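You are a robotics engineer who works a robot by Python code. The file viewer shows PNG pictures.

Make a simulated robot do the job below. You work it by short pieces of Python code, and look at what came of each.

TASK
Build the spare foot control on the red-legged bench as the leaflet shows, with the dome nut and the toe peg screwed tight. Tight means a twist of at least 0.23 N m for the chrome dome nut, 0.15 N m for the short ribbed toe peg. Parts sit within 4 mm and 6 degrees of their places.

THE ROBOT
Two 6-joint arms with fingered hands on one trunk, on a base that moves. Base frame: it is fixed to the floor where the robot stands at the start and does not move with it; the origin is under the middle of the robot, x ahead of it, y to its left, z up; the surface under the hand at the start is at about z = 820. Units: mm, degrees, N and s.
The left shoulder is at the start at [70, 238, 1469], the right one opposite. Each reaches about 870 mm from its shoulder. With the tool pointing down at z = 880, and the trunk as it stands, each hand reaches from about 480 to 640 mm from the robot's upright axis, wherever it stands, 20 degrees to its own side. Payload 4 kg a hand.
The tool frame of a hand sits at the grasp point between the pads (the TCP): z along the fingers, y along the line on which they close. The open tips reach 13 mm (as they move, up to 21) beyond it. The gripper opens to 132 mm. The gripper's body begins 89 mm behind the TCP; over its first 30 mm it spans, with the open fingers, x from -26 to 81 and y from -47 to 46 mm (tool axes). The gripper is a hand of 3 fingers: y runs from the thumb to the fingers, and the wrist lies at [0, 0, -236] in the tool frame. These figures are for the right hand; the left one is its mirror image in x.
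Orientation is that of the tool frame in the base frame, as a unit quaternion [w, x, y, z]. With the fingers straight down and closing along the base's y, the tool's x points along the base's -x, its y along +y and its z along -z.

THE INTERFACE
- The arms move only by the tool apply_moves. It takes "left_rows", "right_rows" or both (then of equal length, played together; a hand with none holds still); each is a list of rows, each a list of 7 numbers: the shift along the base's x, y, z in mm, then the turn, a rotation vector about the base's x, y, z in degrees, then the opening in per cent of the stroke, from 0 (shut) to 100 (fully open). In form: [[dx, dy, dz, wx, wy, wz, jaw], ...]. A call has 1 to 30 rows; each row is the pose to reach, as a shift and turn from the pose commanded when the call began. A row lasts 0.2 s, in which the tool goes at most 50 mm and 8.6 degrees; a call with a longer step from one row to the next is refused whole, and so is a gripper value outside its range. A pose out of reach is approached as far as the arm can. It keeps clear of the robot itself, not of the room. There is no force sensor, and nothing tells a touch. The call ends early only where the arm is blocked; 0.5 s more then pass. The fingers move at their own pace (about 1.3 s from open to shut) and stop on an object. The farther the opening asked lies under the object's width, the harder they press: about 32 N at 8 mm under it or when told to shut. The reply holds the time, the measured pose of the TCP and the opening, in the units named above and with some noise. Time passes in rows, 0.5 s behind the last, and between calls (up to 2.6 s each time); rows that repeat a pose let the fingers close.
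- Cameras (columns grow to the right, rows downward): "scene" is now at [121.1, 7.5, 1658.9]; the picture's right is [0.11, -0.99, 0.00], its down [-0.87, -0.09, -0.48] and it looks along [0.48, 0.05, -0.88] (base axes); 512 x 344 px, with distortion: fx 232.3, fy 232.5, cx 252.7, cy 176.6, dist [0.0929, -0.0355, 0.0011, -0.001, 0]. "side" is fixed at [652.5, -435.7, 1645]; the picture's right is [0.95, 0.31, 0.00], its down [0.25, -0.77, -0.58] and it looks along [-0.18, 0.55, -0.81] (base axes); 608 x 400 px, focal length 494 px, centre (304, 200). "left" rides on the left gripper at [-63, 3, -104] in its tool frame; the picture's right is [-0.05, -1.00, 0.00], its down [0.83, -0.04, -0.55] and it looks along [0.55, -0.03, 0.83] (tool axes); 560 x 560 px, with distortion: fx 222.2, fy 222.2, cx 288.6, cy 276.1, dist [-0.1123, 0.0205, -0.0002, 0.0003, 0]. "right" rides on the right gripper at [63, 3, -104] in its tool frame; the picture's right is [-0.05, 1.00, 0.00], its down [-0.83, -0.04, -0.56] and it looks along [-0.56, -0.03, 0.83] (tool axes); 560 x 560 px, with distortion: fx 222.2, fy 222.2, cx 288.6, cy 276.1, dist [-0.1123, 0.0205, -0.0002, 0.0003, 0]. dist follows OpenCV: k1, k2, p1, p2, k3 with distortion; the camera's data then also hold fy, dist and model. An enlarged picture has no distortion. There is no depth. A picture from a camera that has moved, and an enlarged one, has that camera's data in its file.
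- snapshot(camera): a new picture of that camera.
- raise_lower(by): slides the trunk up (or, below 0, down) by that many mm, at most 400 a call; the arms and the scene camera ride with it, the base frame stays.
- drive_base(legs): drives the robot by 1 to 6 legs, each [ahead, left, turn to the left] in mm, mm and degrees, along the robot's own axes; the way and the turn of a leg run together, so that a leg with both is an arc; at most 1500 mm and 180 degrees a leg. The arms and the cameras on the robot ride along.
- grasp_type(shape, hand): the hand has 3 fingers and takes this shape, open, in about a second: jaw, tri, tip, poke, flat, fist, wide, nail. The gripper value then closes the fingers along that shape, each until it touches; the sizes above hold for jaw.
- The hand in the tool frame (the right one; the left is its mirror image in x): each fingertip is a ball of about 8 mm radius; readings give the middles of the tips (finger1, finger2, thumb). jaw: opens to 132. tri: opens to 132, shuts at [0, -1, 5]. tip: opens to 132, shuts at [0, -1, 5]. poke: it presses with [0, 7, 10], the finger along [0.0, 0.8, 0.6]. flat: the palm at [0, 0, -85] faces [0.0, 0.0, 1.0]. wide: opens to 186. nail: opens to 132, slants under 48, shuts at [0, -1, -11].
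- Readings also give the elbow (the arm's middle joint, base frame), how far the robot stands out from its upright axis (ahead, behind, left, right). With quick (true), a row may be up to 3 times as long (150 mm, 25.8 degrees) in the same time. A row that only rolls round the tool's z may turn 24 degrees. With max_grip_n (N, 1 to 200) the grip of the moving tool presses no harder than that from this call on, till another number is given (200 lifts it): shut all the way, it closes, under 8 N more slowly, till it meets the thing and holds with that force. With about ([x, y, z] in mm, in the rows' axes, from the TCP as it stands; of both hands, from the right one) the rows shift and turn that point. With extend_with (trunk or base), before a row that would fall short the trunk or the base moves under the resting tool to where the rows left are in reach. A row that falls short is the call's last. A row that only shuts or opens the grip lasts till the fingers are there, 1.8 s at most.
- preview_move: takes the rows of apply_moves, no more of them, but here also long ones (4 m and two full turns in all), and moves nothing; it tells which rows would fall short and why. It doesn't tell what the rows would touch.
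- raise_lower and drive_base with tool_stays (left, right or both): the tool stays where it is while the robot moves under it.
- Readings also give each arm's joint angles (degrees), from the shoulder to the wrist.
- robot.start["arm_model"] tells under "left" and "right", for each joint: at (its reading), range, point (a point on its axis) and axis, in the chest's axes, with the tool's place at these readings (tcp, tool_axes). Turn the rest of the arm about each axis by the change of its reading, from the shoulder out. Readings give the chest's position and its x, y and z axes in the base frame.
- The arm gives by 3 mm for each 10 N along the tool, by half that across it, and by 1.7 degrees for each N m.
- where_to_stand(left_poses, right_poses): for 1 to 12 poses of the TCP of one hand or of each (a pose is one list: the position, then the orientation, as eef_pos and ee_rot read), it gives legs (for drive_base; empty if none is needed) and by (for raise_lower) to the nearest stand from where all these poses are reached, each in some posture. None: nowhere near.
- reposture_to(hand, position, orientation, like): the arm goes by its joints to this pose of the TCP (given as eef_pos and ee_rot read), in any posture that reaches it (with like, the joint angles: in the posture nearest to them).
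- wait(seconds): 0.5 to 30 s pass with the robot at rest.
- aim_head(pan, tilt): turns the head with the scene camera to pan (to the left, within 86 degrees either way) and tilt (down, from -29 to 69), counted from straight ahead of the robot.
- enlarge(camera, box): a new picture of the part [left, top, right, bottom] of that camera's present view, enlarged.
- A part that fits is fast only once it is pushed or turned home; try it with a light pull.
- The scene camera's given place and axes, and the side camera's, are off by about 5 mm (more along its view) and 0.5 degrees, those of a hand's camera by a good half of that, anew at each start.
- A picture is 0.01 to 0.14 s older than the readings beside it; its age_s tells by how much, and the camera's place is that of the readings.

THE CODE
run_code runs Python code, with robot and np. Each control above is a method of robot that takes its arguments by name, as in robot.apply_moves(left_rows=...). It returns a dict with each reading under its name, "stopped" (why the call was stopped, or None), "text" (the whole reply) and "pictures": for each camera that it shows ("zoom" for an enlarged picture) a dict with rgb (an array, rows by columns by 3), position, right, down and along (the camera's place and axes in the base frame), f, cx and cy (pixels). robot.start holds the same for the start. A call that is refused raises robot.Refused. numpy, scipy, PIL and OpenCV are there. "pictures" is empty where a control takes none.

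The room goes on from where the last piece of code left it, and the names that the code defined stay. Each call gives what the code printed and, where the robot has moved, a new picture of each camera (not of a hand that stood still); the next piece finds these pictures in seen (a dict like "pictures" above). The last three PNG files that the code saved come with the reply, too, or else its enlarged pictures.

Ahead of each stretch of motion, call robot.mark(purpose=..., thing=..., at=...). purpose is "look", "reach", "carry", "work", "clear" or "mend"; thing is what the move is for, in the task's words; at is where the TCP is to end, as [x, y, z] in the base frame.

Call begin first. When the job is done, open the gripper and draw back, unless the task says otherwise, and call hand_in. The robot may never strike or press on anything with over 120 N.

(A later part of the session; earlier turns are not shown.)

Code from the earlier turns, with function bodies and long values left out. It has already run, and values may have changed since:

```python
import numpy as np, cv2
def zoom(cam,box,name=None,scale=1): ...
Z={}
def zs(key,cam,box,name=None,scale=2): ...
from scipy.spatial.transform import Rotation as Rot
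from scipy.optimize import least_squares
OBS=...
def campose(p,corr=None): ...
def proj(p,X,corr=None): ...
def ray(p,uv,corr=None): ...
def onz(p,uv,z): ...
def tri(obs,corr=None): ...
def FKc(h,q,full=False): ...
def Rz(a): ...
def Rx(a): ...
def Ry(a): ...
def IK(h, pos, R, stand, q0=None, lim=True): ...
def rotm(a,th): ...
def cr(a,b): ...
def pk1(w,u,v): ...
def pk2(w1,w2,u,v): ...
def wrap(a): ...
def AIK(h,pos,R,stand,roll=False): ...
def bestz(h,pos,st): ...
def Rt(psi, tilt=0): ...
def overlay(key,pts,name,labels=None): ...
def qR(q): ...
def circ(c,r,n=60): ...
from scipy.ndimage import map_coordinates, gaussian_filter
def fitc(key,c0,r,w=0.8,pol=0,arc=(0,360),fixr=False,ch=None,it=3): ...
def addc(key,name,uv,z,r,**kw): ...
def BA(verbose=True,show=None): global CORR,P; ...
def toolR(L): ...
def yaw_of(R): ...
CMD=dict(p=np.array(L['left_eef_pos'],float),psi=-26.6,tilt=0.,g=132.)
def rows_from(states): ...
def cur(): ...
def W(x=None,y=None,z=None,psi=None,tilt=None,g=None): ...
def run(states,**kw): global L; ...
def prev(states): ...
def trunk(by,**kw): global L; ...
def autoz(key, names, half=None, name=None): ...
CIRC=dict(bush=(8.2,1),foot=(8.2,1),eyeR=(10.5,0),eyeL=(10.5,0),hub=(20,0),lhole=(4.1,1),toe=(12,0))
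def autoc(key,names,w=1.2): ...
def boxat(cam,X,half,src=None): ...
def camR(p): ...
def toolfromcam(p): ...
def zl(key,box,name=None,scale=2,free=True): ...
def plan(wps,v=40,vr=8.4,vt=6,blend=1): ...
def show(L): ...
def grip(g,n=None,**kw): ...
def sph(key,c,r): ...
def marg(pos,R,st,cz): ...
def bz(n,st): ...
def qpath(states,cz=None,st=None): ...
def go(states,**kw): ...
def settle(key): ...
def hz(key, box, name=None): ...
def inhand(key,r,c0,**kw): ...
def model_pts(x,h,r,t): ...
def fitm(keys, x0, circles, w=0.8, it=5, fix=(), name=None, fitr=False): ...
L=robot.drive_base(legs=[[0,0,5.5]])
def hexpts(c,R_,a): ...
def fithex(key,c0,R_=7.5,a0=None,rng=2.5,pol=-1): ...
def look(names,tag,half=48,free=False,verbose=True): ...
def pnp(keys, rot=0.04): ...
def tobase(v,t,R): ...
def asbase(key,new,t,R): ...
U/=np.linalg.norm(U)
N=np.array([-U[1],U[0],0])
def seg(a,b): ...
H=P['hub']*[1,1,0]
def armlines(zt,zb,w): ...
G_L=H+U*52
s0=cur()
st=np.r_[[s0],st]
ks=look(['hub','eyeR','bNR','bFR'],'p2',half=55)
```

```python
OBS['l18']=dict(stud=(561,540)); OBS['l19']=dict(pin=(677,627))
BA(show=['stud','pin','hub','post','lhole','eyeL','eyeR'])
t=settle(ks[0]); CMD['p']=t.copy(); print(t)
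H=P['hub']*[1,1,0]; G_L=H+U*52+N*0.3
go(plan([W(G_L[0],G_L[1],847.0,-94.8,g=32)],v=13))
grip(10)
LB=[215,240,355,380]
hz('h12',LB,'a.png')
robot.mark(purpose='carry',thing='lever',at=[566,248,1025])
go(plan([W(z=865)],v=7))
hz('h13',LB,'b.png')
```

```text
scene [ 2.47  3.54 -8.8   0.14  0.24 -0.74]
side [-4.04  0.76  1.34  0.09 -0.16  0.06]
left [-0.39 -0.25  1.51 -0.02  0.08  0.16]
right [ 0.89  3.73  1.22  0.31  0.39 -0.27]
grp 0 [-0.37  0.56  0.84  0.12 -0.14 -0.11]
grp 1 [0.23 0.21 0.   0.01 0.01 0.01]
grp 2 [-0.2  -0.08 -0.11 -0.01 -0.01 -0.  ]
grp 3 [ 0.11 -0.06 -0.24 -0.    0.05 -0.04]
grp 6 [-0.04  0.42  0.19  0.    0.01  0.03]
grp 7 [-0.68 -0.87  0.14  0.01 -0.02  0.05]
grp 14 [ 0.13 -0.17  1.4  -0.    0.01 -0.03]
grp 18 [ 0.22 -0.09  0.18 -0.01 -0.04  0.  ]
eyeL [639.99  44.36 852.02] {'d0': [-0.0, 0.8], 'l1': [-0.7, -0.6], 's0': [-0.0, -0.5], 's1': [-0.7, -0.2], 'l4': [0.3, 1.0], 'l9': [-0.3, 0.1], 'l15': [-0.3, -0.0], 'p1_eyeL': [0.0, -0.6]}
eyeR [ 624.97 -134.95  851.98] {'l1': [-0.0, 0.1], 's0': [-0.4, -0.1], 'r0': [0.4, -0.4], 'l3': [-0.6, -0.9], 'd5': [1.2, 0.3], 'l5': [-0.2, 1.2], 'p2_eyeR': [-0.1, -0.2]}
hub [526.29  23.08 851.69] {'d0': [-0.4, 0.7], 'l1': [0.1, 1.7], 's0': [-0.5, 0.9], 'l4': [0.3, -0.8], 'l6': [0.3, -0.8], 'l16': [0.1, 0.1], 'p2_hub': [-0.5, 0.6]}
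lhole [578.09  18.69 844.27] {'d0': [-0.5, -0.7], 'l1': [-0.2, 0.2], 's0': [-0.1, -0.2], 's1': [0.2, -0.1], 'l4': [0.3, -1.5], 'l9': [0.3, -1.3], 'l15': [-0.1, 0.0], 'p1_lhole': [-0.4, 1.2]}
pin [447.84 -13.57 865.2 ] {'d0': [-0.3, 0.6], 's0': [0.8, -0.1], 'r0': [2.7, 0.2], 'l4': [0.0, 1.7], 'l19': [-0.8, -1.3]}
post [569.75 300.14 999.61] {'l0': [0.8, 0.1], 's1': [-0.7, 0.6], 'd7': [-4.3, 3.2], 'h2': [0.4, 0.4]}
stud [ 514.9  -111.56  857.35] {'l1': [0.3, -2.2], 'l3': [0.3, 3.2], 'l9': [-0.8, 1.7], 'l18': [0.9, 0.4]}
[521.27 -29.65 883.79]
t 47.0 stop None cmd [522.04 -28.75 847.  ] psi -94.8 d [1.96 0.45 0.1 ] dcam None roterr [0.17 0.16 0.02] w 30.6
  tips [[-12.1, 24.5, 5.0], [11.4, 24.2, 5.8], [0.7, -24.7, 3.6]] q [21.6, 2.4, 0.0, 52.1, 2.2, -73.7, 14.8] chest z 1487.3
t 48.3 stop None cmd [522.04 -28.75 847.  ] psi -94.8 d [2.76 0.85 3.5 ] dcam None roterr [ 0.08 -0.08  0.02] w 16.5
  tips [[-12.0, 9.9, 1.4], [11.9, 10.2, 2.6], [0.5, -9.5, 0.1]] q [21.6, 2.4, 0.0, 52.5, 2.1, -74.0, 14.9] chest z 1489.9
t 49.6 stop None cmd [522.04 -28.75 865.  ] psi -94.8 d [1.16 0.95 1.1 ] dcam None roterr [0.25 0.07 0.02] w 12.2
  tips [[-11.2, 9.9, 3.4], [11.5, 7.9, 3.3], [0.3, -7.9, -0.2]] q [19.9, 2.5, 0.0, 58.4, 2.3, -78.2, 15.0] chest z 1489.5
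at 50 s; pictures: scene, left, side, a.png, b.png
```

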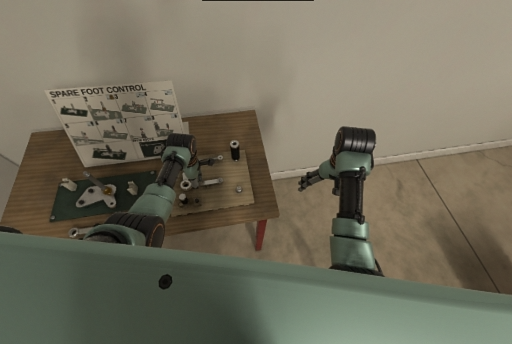

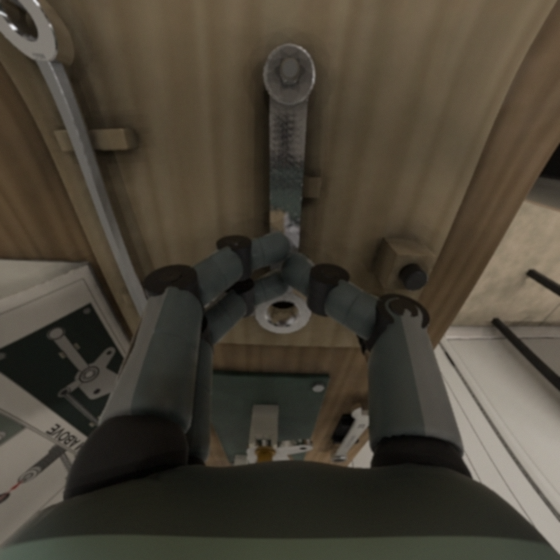

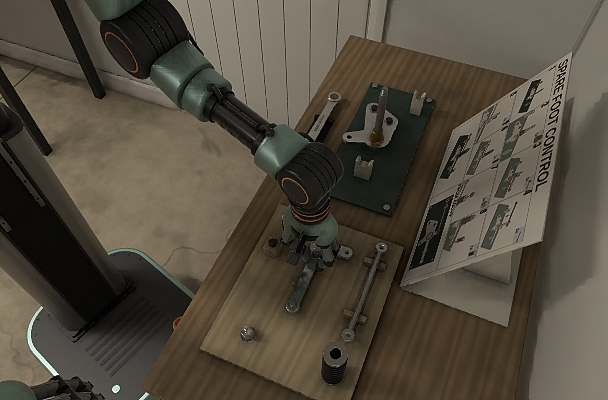

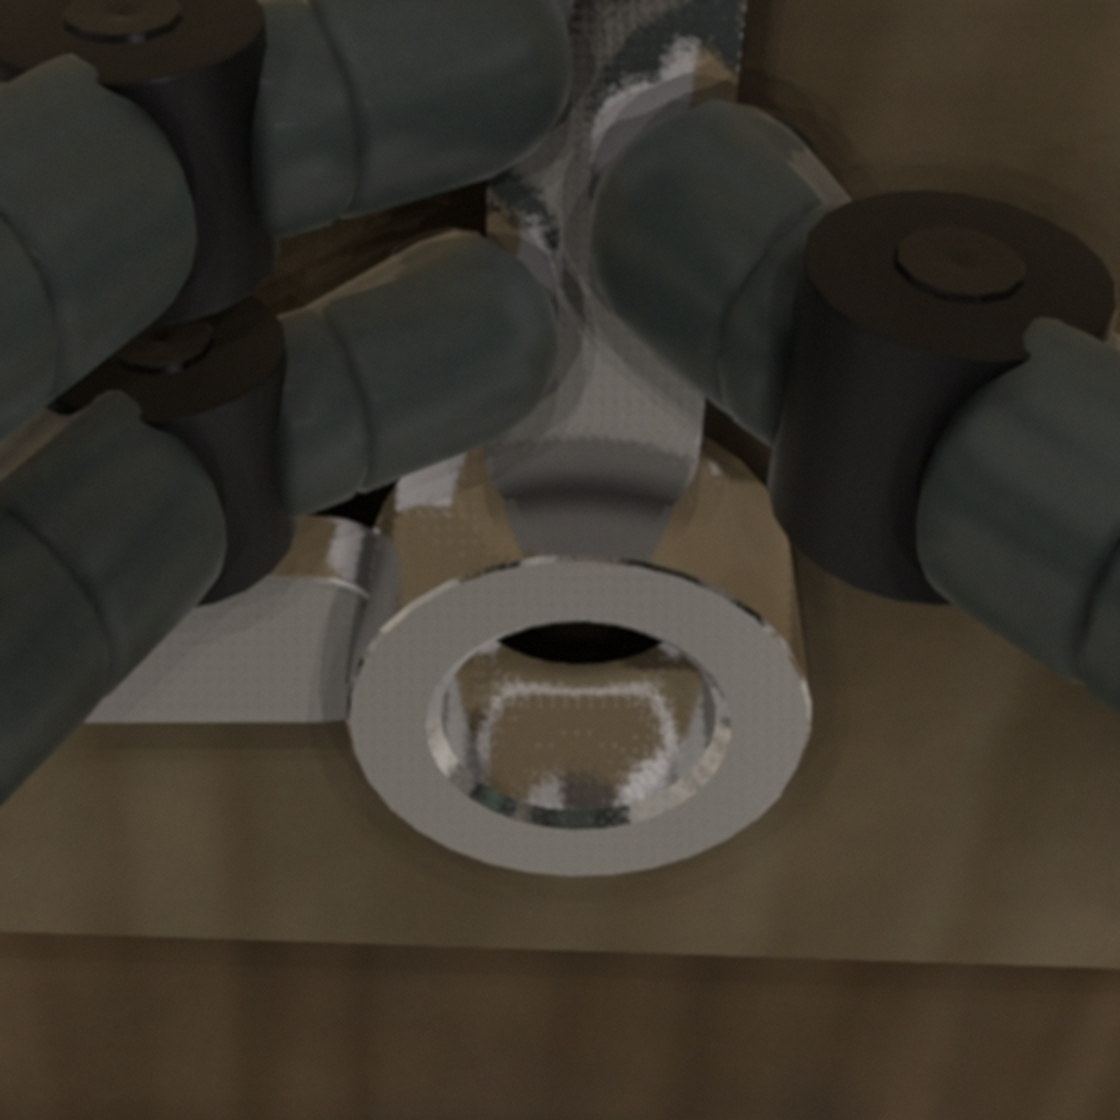

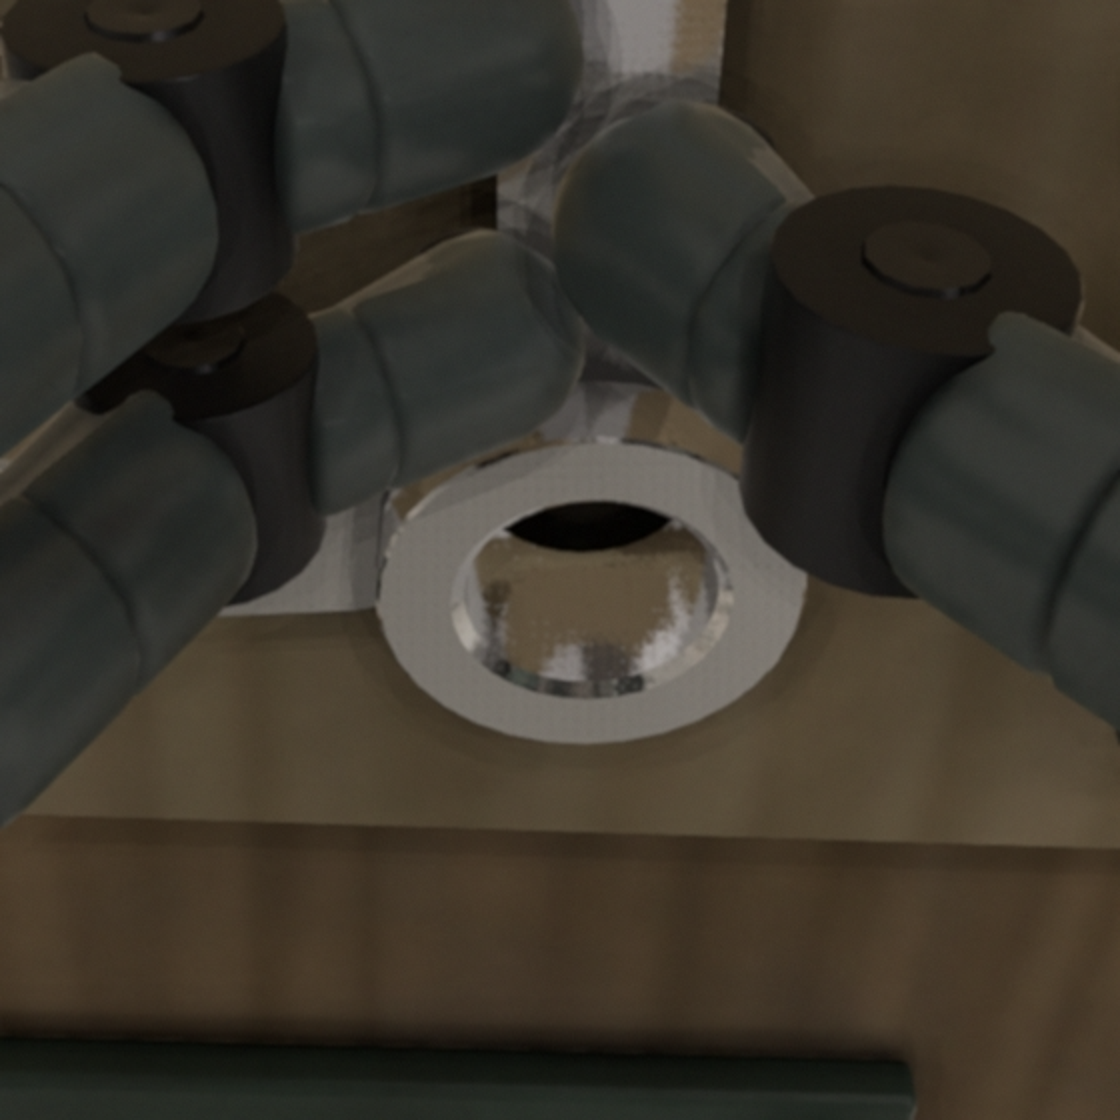

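```python
robot.mark(purpose='mend',thing='lever',at=[522,-29,843])
go(plan([W(z=860,g=34)],v=3))
ks=look(['bNR','bFR','eyeR'],'p3',half=55); t=pnp(ks)
zl('l20',[215,225,355,365],free=False); zl('l21',[240,25,340,125],free=False)
hb,rr,e=fitc('l20',P['hub'],20,pol=-1,w=2.5,it=5); print('hub',hb,rr,e)
bs,rr,e=fitc('l21',np.r_[P['stud'][:2],847],12,w=2.5,it=5,pol=-1); print('boss',bs,rr,e)
def sph(key,c,r):
    C,R=campose(Z[key]); d=c-C; D=np.linalg.norm(d); d/=D; a=np.cross(d,[1,0,0.3]);a/=np.linalg.norm(a);b=np.cross(d,a)
    t=np.linspace(0,2*np.pi,60); rr=r*np.sqrt(1-(r/D)**2); return c-d*r*r/D+rr*(np.outer(np.cos(t),a)+np.outer(np.sin(t),b))
p=Z['l20']; overlay('l20',[circ(hb,20)]+[sph('l20',p['tcp']+p['R']@np.array(t_),8) for t_ in L['left_fingertips']],'a.png')
zs('d14','side',[285,235,345,275]); overlay('d14',[sph('d14',t+p['R']@np.array(t_),8) for t_ in L['left_fingertips']],'b.png')
```

```text
t 51.1 stop None cmd [522.04 -28.75 860.  ] psi -94.8 d [1.06 1.65 0.2 ] dcam None roterr [0.25 0.07 0.02] w 33.7
  tips [[-11.9, 25.6, 4.6], [11.6, 24.1, 5.1], [0.1, -26.7, 3.9]] q [20.4, 2.4, 0.0, 56.2, 2.2, -76.7, 15.0] chest z 1488.6
bNR [-0.25  3.05  0.  ] a -4.0 R 7.23 s 219
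bFR [0.73 3.12 0.  ] a -8.8 R 6.96 s 165
eyeR [1.05 0.36 0.  ] r 10.17 e 0.02
pnp tcp [523.2  -28.09 859.5 ] minus cmd [ 1.15  0.66 -0.5 ] rot [ 0.01  0.01 -0.01] res mm [ 0.11  0.02 -0.15 -0.04  0.01  0.02]
hub [529.86  23.11 851.69] 19.876133535972812 0.051067418260393044
boss [ 513.91 -111.89  847.  ] 11.677765412731508 0.2530026553033501
at 51 s; pictures: scene, left, side, c.png, a.png, b.png
```

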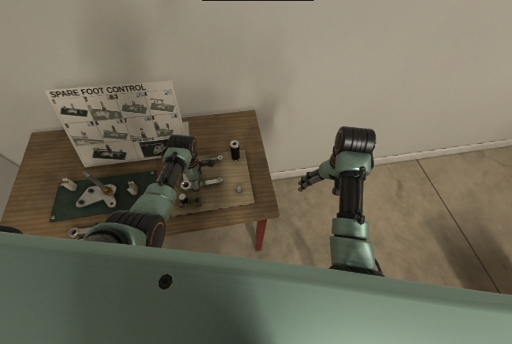

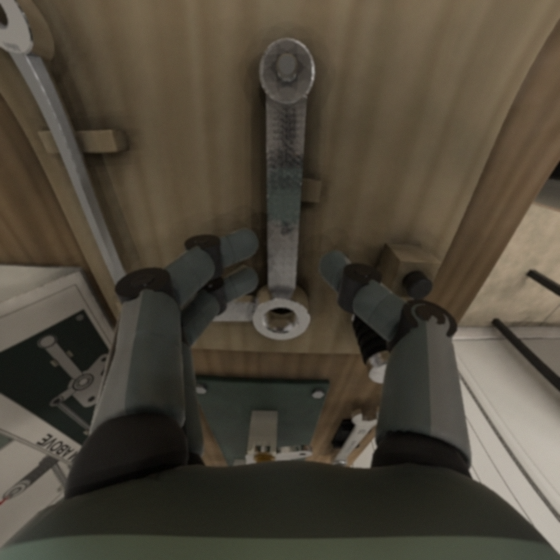

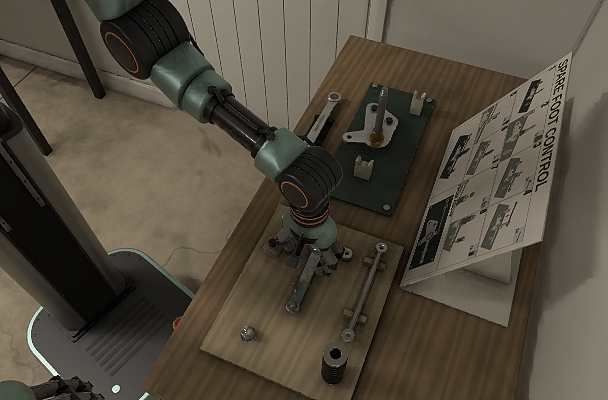

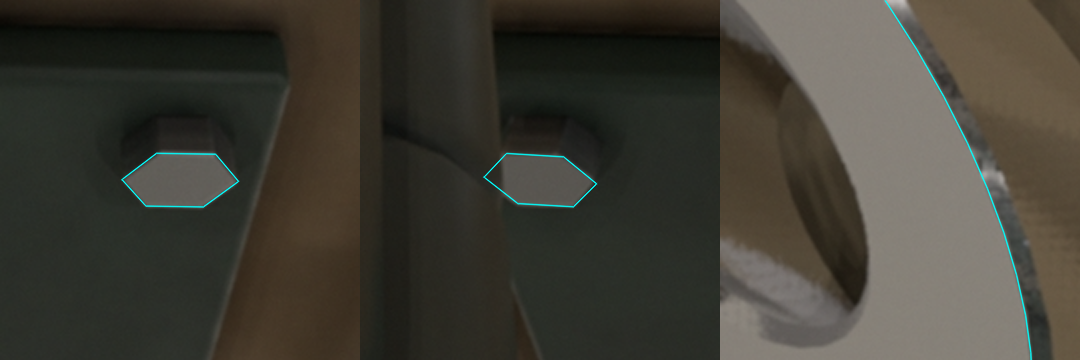

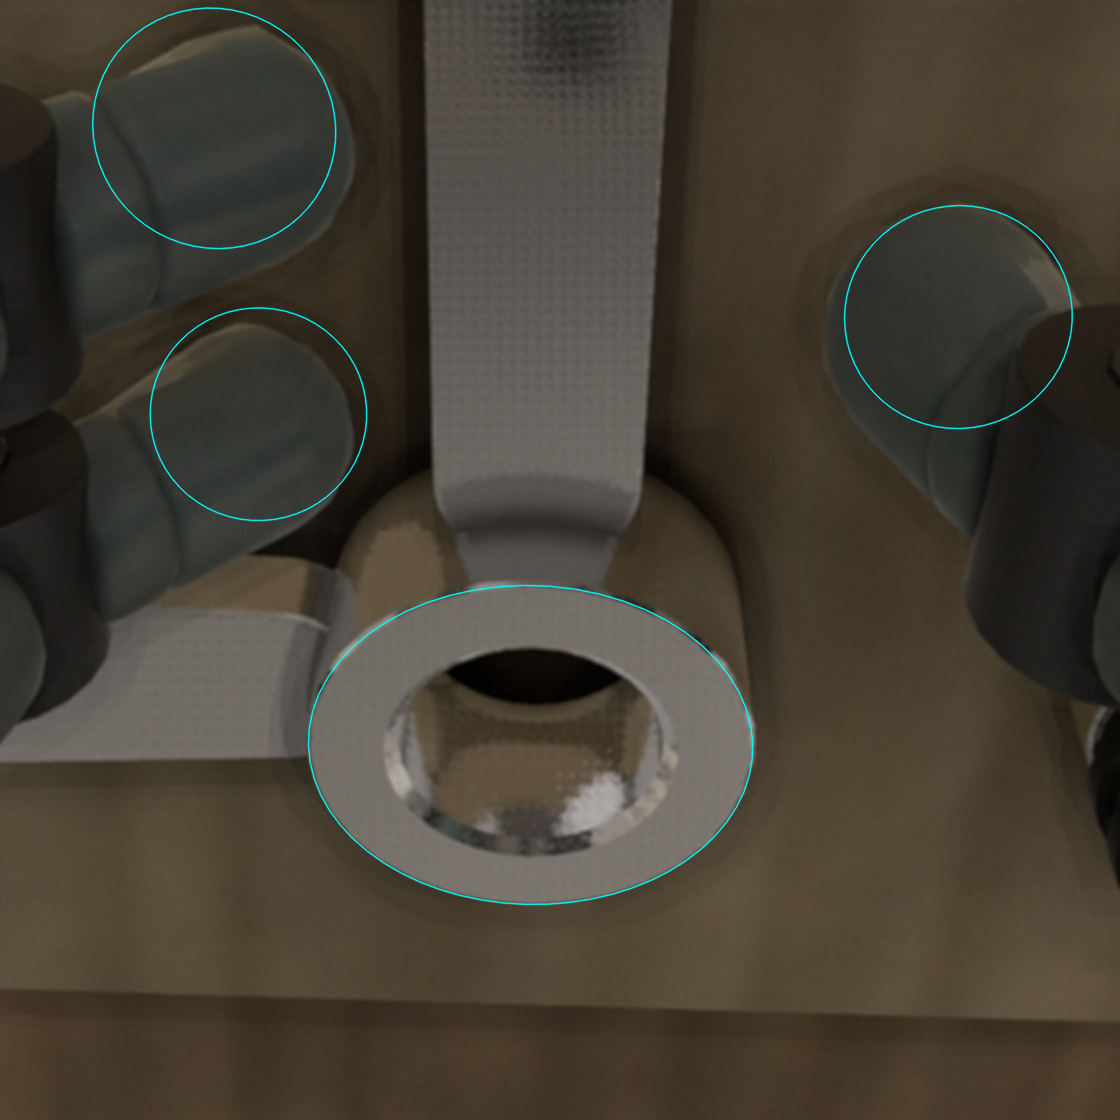

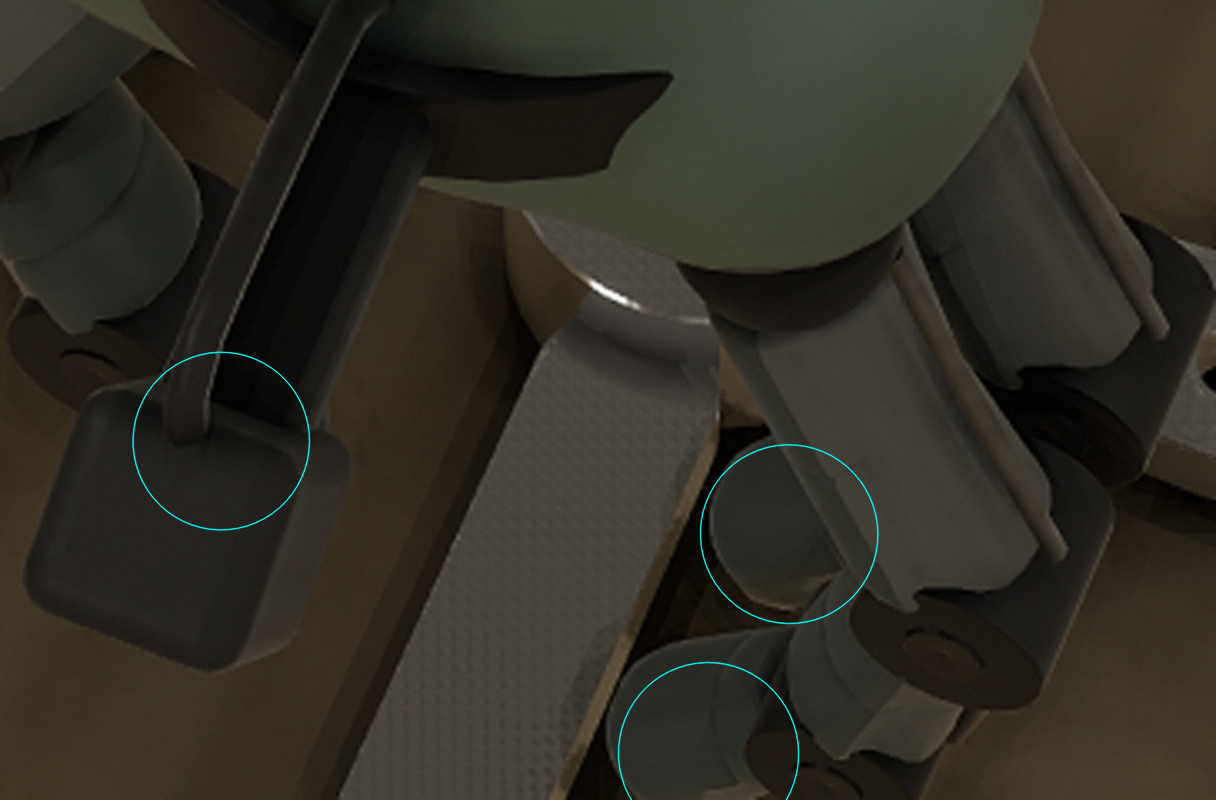

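```python
sh=t-Z['l20']['tcp']; print(sh)
for k in ['l20','l21']: Z[k]['position']=Z[k]['position']+sh
hb,rr,e=fitc('l20',hb+sh*[1,1,0],20,pol=-1,w=2.5,it=5); print('hub',hb,rr,e)
bs,rr,e=fitc('l21',bs+sh*[1,1,0],12,w=1.5,it=5,pol=-1); print('boss',bs,rr,e)
e1=[onz(Z['l20'],uv,845.8) for uv in [(424,10),(671,10),(433,450),(645,450)]]; print(np.array(e1))
U2=(bs-hb)*[1,1,0]; U2/=np.linalg.norm(U2); az=np.degrees(np.arctan2(U2[1],U2[0])); N2=np.array([-U2[1],U2[0],0]); print(az,[(x-hb)@N2 for x in e1])
CMD['p']=t.copy(); G=hb+U2*52+N2*0.3
go(plan([W(G[0],G[1],842.5,az,g=32)],v=6))
grip(14)
hz('h12',LB,'a.png');
```

```text
[ 0.12 -0.88 -1.2 ]
hub [529.89  21.02 851.69] 19.66220599868434 0.052301111976012005
boss [ 513.47 -112.68  847.  ] 11.99087177688377 0.17344646872301323
[[533.98 -46.49 845.8 ]
 [516.62 -45.88 845.8 ]
 [536.57  -8.61 845.8 ]
 [519.06  -7.98 845.8 ]]
-97.00096479495681 [np.float64(12.290318922560674), np.float64(-5.020830974679439), np.float64(10.238048567328573), np.float64(-7.2149779307085975)]
t 52.4 stop None cmd [523.85 -30.63 842.5 ] psi -97.0 d [ 0.45 -0.57  1.7 ] dcam None roterr [ 0.26  0.23 -0.06] w 31.5
  tips [[-12.0, 24.0, 5.7], [12.6, 23.8, 4.7], [0.7, -25.4, 3.5]] q [22.5, 2.0, 0.0, 50.2, 1.8, -72.8, 12.8] chest z 1488.7
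t 53.1 stop None cmd [523.85 -30.63 842.5 ] psi -97.0 d [-0.15 -0.17  2.6 ] dcam None roterr [ 0.26  0.23 -0.13] w 17.7
  tips [[-12.0, 18.7, 4.7], [11.8, 16.7, 4.7], [-1.0, -18.1, 3.4]] q [22.6, 2.0, 0.0, 50.1, 1.8, -72.8, 12.8] chest z 1488.6
at 53 s; pictures: scene, left, side, a.png
```

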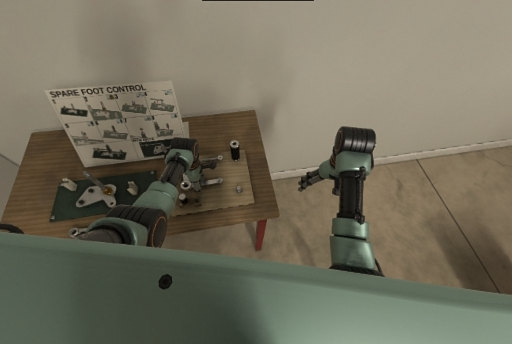

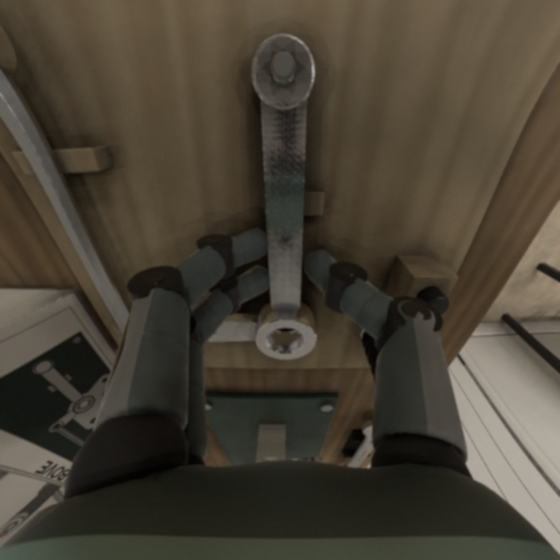

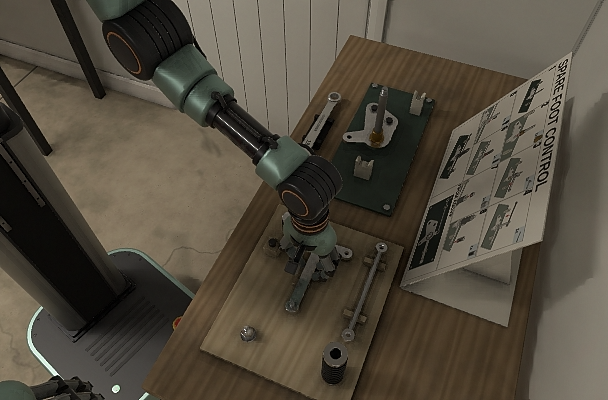

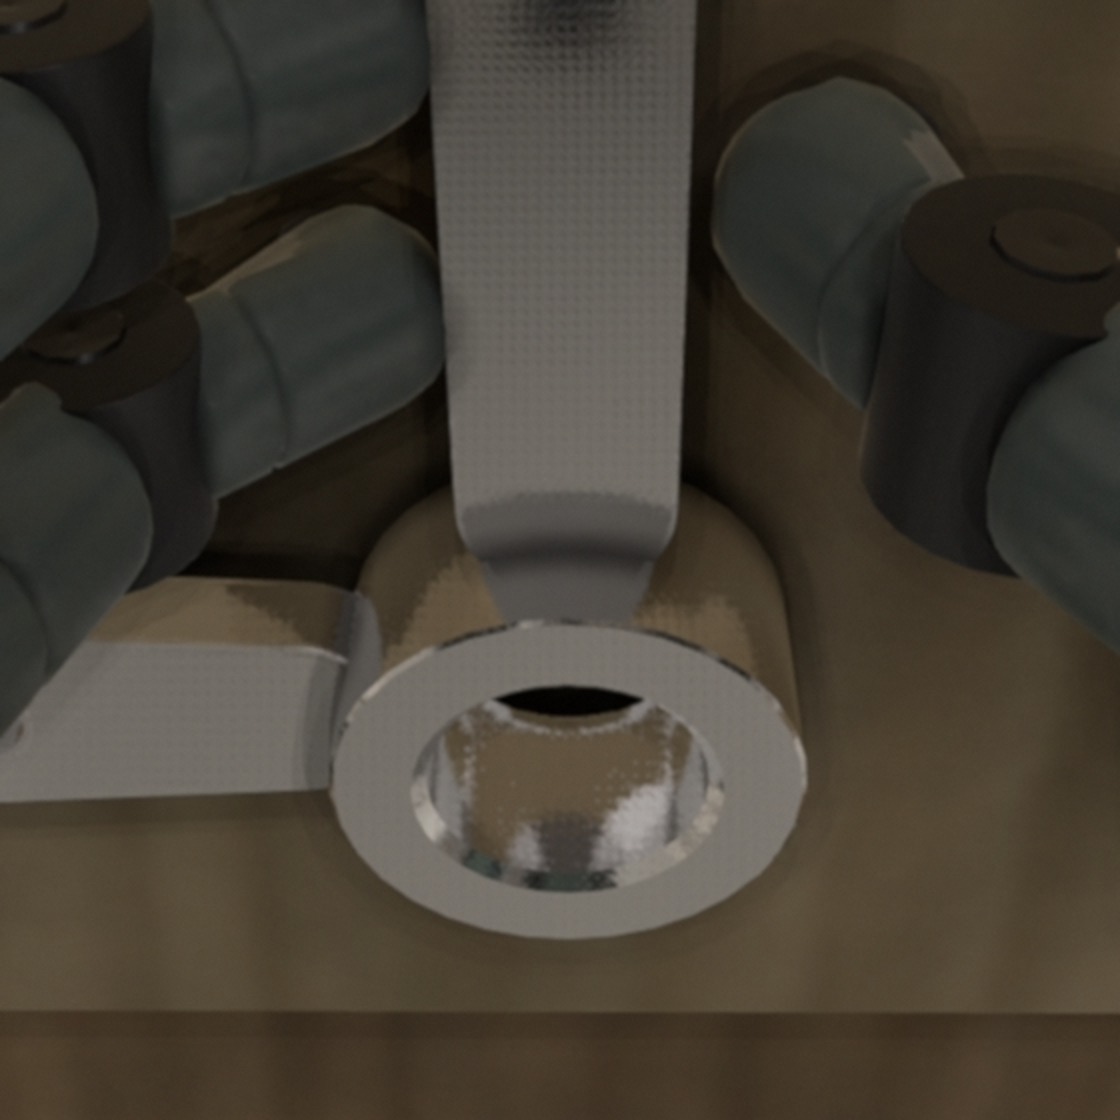

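```python
BB=[232,20,336,124]
hz('h14',BB)
hh,rr,e=fitc('h12',onz(Z['h12'],(569,785),7.5),20,pol=-1,w=1.5,it=5); print('hub',hh,rr,e)
for z in (6,7,8,9):
    print(z,fitc('h12',onz(Z['h12'],(569,785),z),20,pol=-1,w=1.5,it=5))
print(boxat('left',np.r_[0,0,0],10))
u=(np.array([283.5,70])-BB[:2])/104*1120
bb,rr,e=fitc('h14',onz(Z['h14'],u,2.5),12,w=2.5,it=5); print('boss',bb,rr,e)
overlay('h14',[circ(bb,rr)],'a.png')
print(np.array([onz(Z['h12'],uv,1.6) for uv in [(428,10),(696,10),(453,470),(681,470)]]))
```

```text
hub [-52.53  -0.9    7.5 ] 19.580147843950805 0.038453903705921486
6 (array([-54.35,  -0.97,   6.  ]), np.float64(19.88810742828821), 0.03770507269504492)
7 (array([-53.14,  -0.92,   7.  ]), np.float64(19.682519079501994), 0.03778331959425207)
8 (array([-51.93,  -0.88,   8.  ]), np.float64(19.47731644214011), 0.03814193706930064)
9 (array([-50.72,  -0.83,   9.  ]), np.float64(19.271512757335174), 0.03777416574875624)
[409, 145, 429, 165]
boss [82.15  5.64  2.5 ] 11.434461117562677 0.0549899922764239
[[ 15.45  10.91   1.6 ]
 [ 16.24  -6.26   1.6 ]
 [-22.77   9.16   1.6 ]
 [-22.01  -8.28   1.6 ]]
at 53 s; pictures: a.png
```

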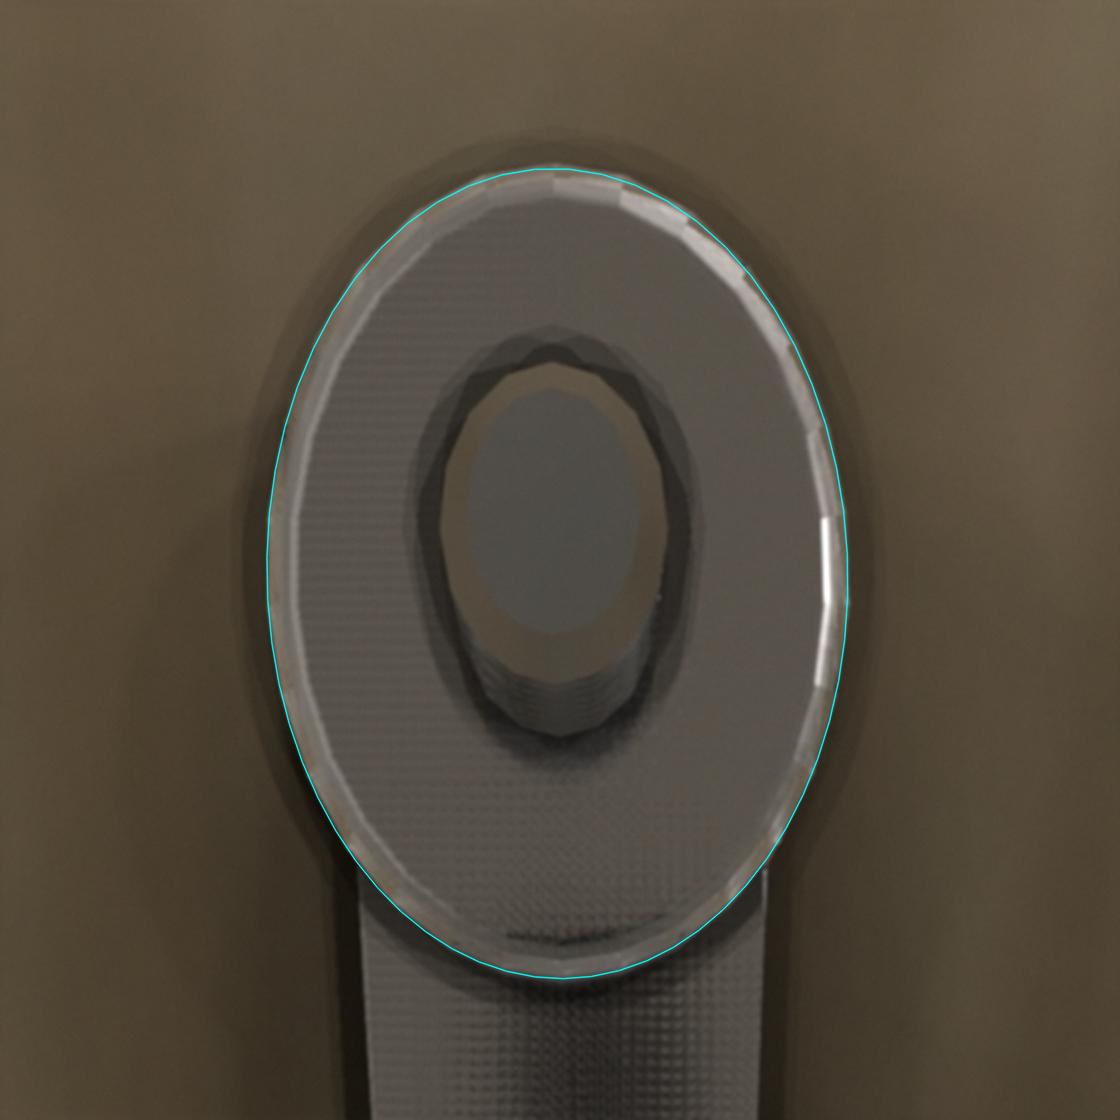

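```python
d=Rt(-97)@np.array([0,1.9,0]); s=cur(); s[:3]+=d; s[2]=844.0; s[3]=-94.25; s[5]=14
go(np.array([s,s,s]))
def levpose(tag,z0=7.,x0=None,name=None):
    hz(tag+'a',LB); hz(tag+'b',BB)
    return
def lev_pts(x,c,r,t):
    R=Rot.from_rotvec(np.radians(x[3:6])).as_matrix()
    return x[:3]+(np.array(c)+np.stack([r*np.cos(t),r*np.sin(t),0*t],-1))@R.T
def fitg(x0,items,w=1.0,it=5,prior=None,draw=None):
    # rigid pose (x,y,z,rx,ry,rz) from curves: items (key, points(n,3) in the part frame, polarity by the left-hand normal)
    x=np.array(x0,float); G={k:gaussian_filter(Z[k]['rgb'].astype(float).mean(2),0.8) for k in {i[0] for i in items}}
    T=lambda x,Q: x[:3]+Q@Rot.from_rotvec(np.radians(x[3:6])).as_matrix().T
    for _ in range(it):
        data=[]
        for key,Q,pol in items:
            p=Z[key]; u=proj(p,T(x,Q)); tg=np.gradient(u,axis=0); n=np.c_[tg[:,1],-tg[:,0]]; n/=np.linalg.norm(n,axis=1)[:,None]
            if pol and np.mean(((u-u.mean(0))*n).sum(1))<0: n=-n
            C,Rc=campose(p); k=p['f']*p['scale']/((T(x,Q).mean(0)-C)@Rc[:,2])
            s=np.linspace(-w,w,41)*k; q=(u[:,None]+n[:,None]*s[None,:,None])/p['scale']-.5
            v=map_coordinates(G[key],[q[...,1],q[...,0]],order=3,mode='nearest'); gr=np.gradient(v,axis=1); gr=np.abs(gr) if pol==0 else gr*pol
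            j=gr[:,1:-1].argmax(1)+1; wt=np.clip(gr[np.arange(len(u)),j],0,None); wt=np.sqrt(np.minimum(wt/(np.median(wt)+1e-9),1.5))
            data.append((p,Q,u+n*s[j][:,None],n,wt/k))
        def f(y):
            r=[((proj(p,T(y,Q))-e)*n).sum(1)*wt for p,Q,e,n,wt in data]
            if prior is not None: r.append((y-np.array(x0))/np.array(prior)*0.1)
            return np.concatenate(r)
        so=least_squares(f,x,loss='cauchy',f_scale=0.1); x=so.x; w=max(w*0.65,0.3)
    if draw:
        for key,name in draw.items(): overlay(key,[T(x,Q) for k,Q,_ in items if k==key],name)
    return x,float(np.median(np.abs(so.fun)))
def arc(c,r,a0=0,a1=360,n=60):
    t=np.radians(np.linspace(a0,a1,n)); return np.array(c,float)+np.c_[r*np.cos(t),r*np.sin(t),0*t]
def levitems(a,b): return [(a,arc([0,0,0],19.8,90,270),-1),(a,arc([0,0,0],19.8,-60,60,30),-1),(b,arc([135,0,-5.2],11.5),-1),(a,np.linspace([28,8.7,-6],[66,8.7,-6],20),0),(a,np.linspace([28,-8.7,-6],[66,-8.7,-6],20),0)]
x0,e=fitg([-53,-0.9,7,0,0,2.76],levitems('h12','h14'),prior=[5,5,5,.2,.2,5]); print('before',x0,e)
hz('h15',LB); hz('h16',BB)
xl,e=fitg([-53,-0.3,7,0,0,0],levitems('h15','h16'),w=2,prior=[5,5,5,5,5,5],draw={'h15':'a.png'}); print(xl,e)
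```

```text
t 54.9 stop None cmd [525.74 -30.86 844.  ] psi -94.2 d [-1.44  2.06  1.4 ] dcam None roterr [ 0.1   0.4  -0.21] w 17.1
  tips [[-11.5, 15.7, 4.2], [11.2, 14.3, 4.6], [-0.1, -14.3, 2.9]] q [22.5, 2.1, 0.0, 50.6, 2.0, -73.4, 15.2] chest z 1488.9
before [-52.62  -0.9    7.26  -0.09  -0.07   2.78] 0.04320689269771538
[-52.77  -0.59   6.98  -1.93  -1.1    1.7 ] 0.04298515471581221
at 55 s; pictures: scene, side, a.png
```

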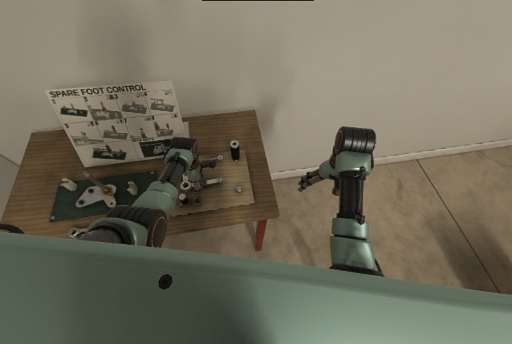

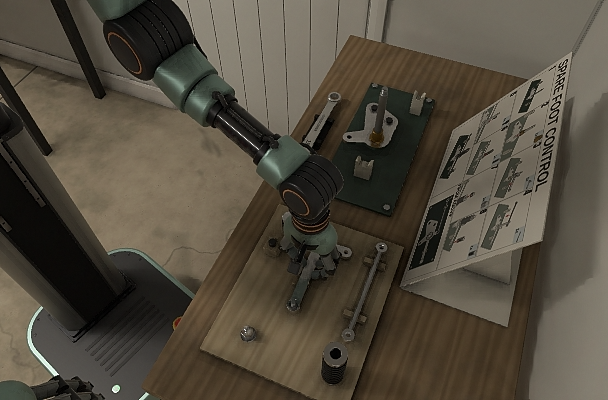

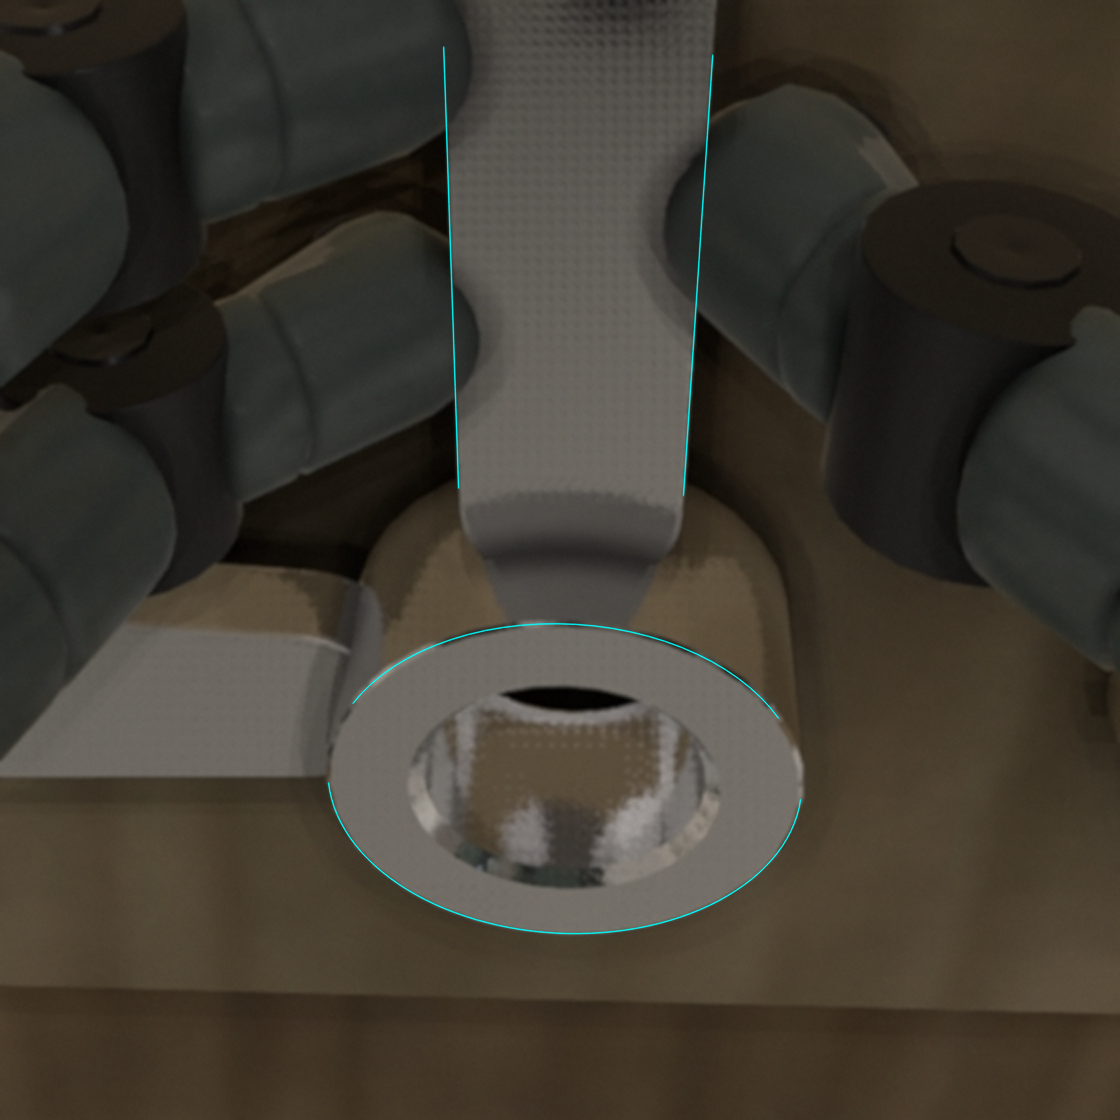

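```python
robot.mark(purpose='carry',thing='lever',at=[566,248,1025])
go(plan([W(z=853)],v=3))
hz('h17',LB); hz('h18',BB)
xl2,e=fitg(xl,levitems('h17','h18'),w=3,it=7,prior=[5,5,5,5,5,5],draw={'h17':'a.png','h18':'b.png'}); print(xl2,e)
```

```text
t 57.0 stop None cmd [525.74 -30.86 853.  ] psi -94.2 d [-1.14  0.16  2.3 ] dcam None roterr [ 0.1   0.4  -0.21] w 15.2
  tips [[-11.8, 16.3, 4.5], [11.2, 14.3, 4.6], [0.1, -15.4, 4.3]] q [21.7, 2.2, 0.0, 53.7, 2.1, -75.7, 15.3] chest z 1488.9
[-53.35  -1.86   5.98   7.48  -3.62   1.99] 0.08050736664428657
at 57 s; pictures: scene, left, side, a.png, b.png
```

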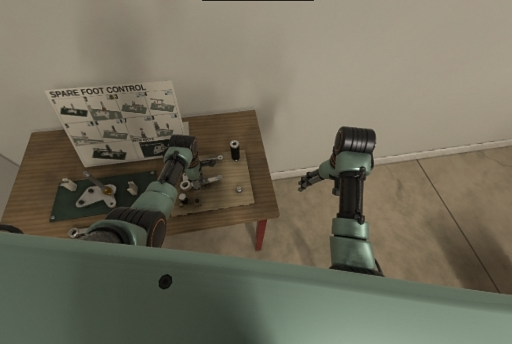

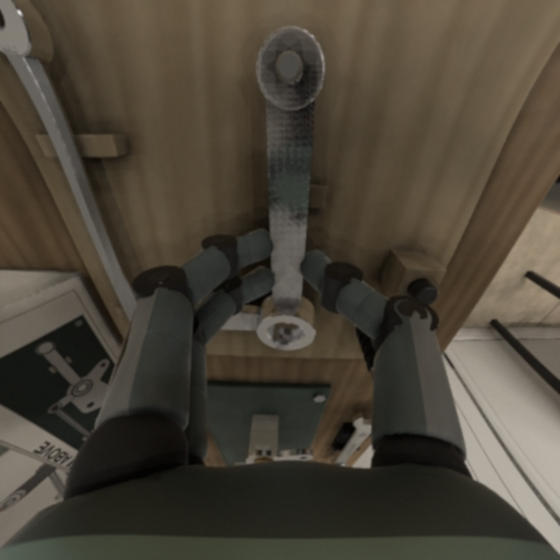

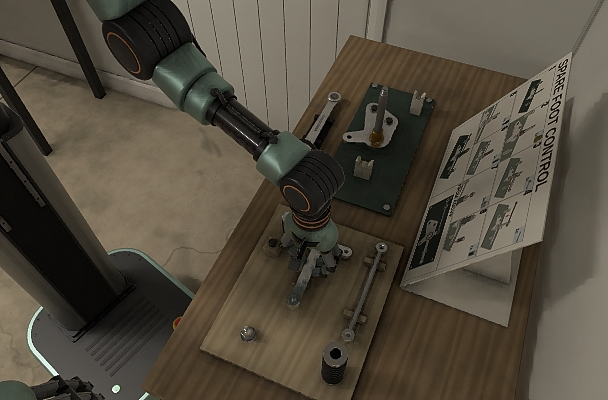

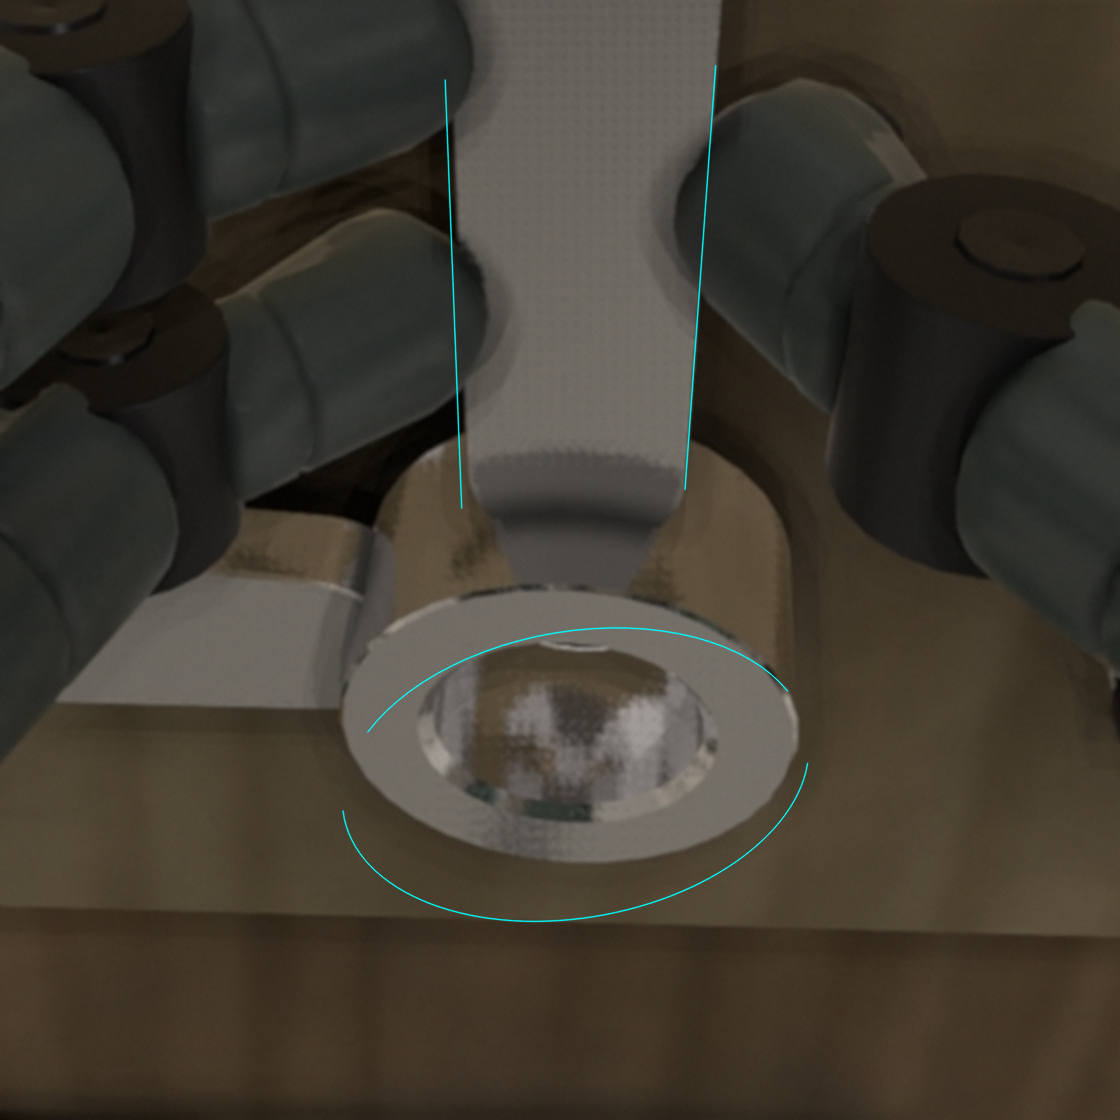

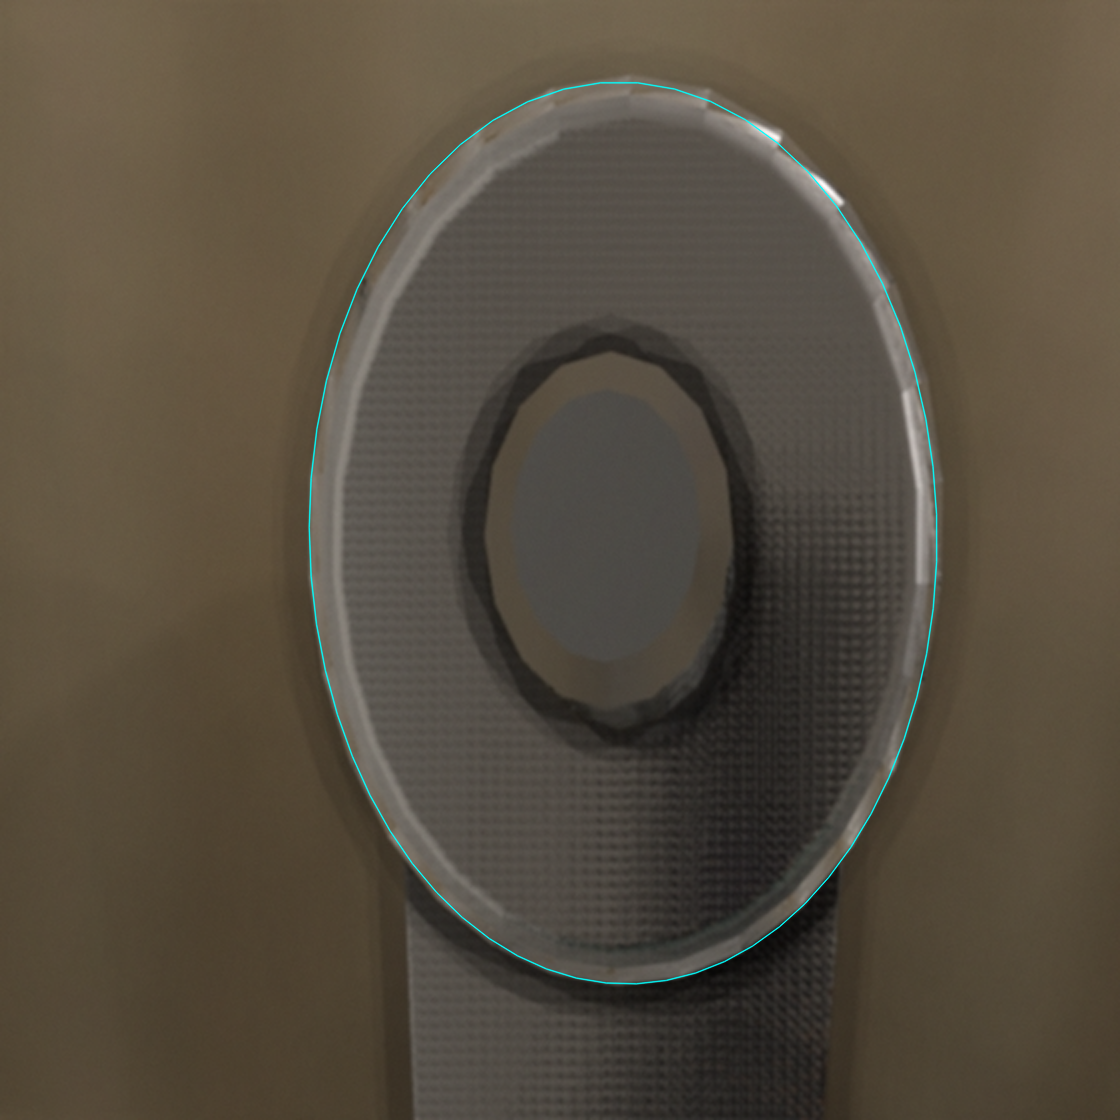

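```python
xl2,e=fitg([-53,-0.8,0.5,-3,-7,1.0],levitems('h17','h18'),w=2.5,it=7,prior=[5,5,5,5,5,5],draw={'h17':'a.png'}); print(xl2,e)
hz('h19',LB); hz('h20',BB)
xl3,e=fitg(xl2,levitems('h19','h20'),w=2,it=7,prior=[5,5,5,5,5,5]); print(xl3,e)
zs('s6','scene',[175,168,229,204],'b.png')
```

```text
[-53.16  -0.93   0.7   -3.23  -6.08   1.67] 0.03356638552680517
[-53.16  -0.93   0.71  -3.26  -6.08   1.67] 0.03526271583779503
at 57 s; pictures: a.png, b.png
```

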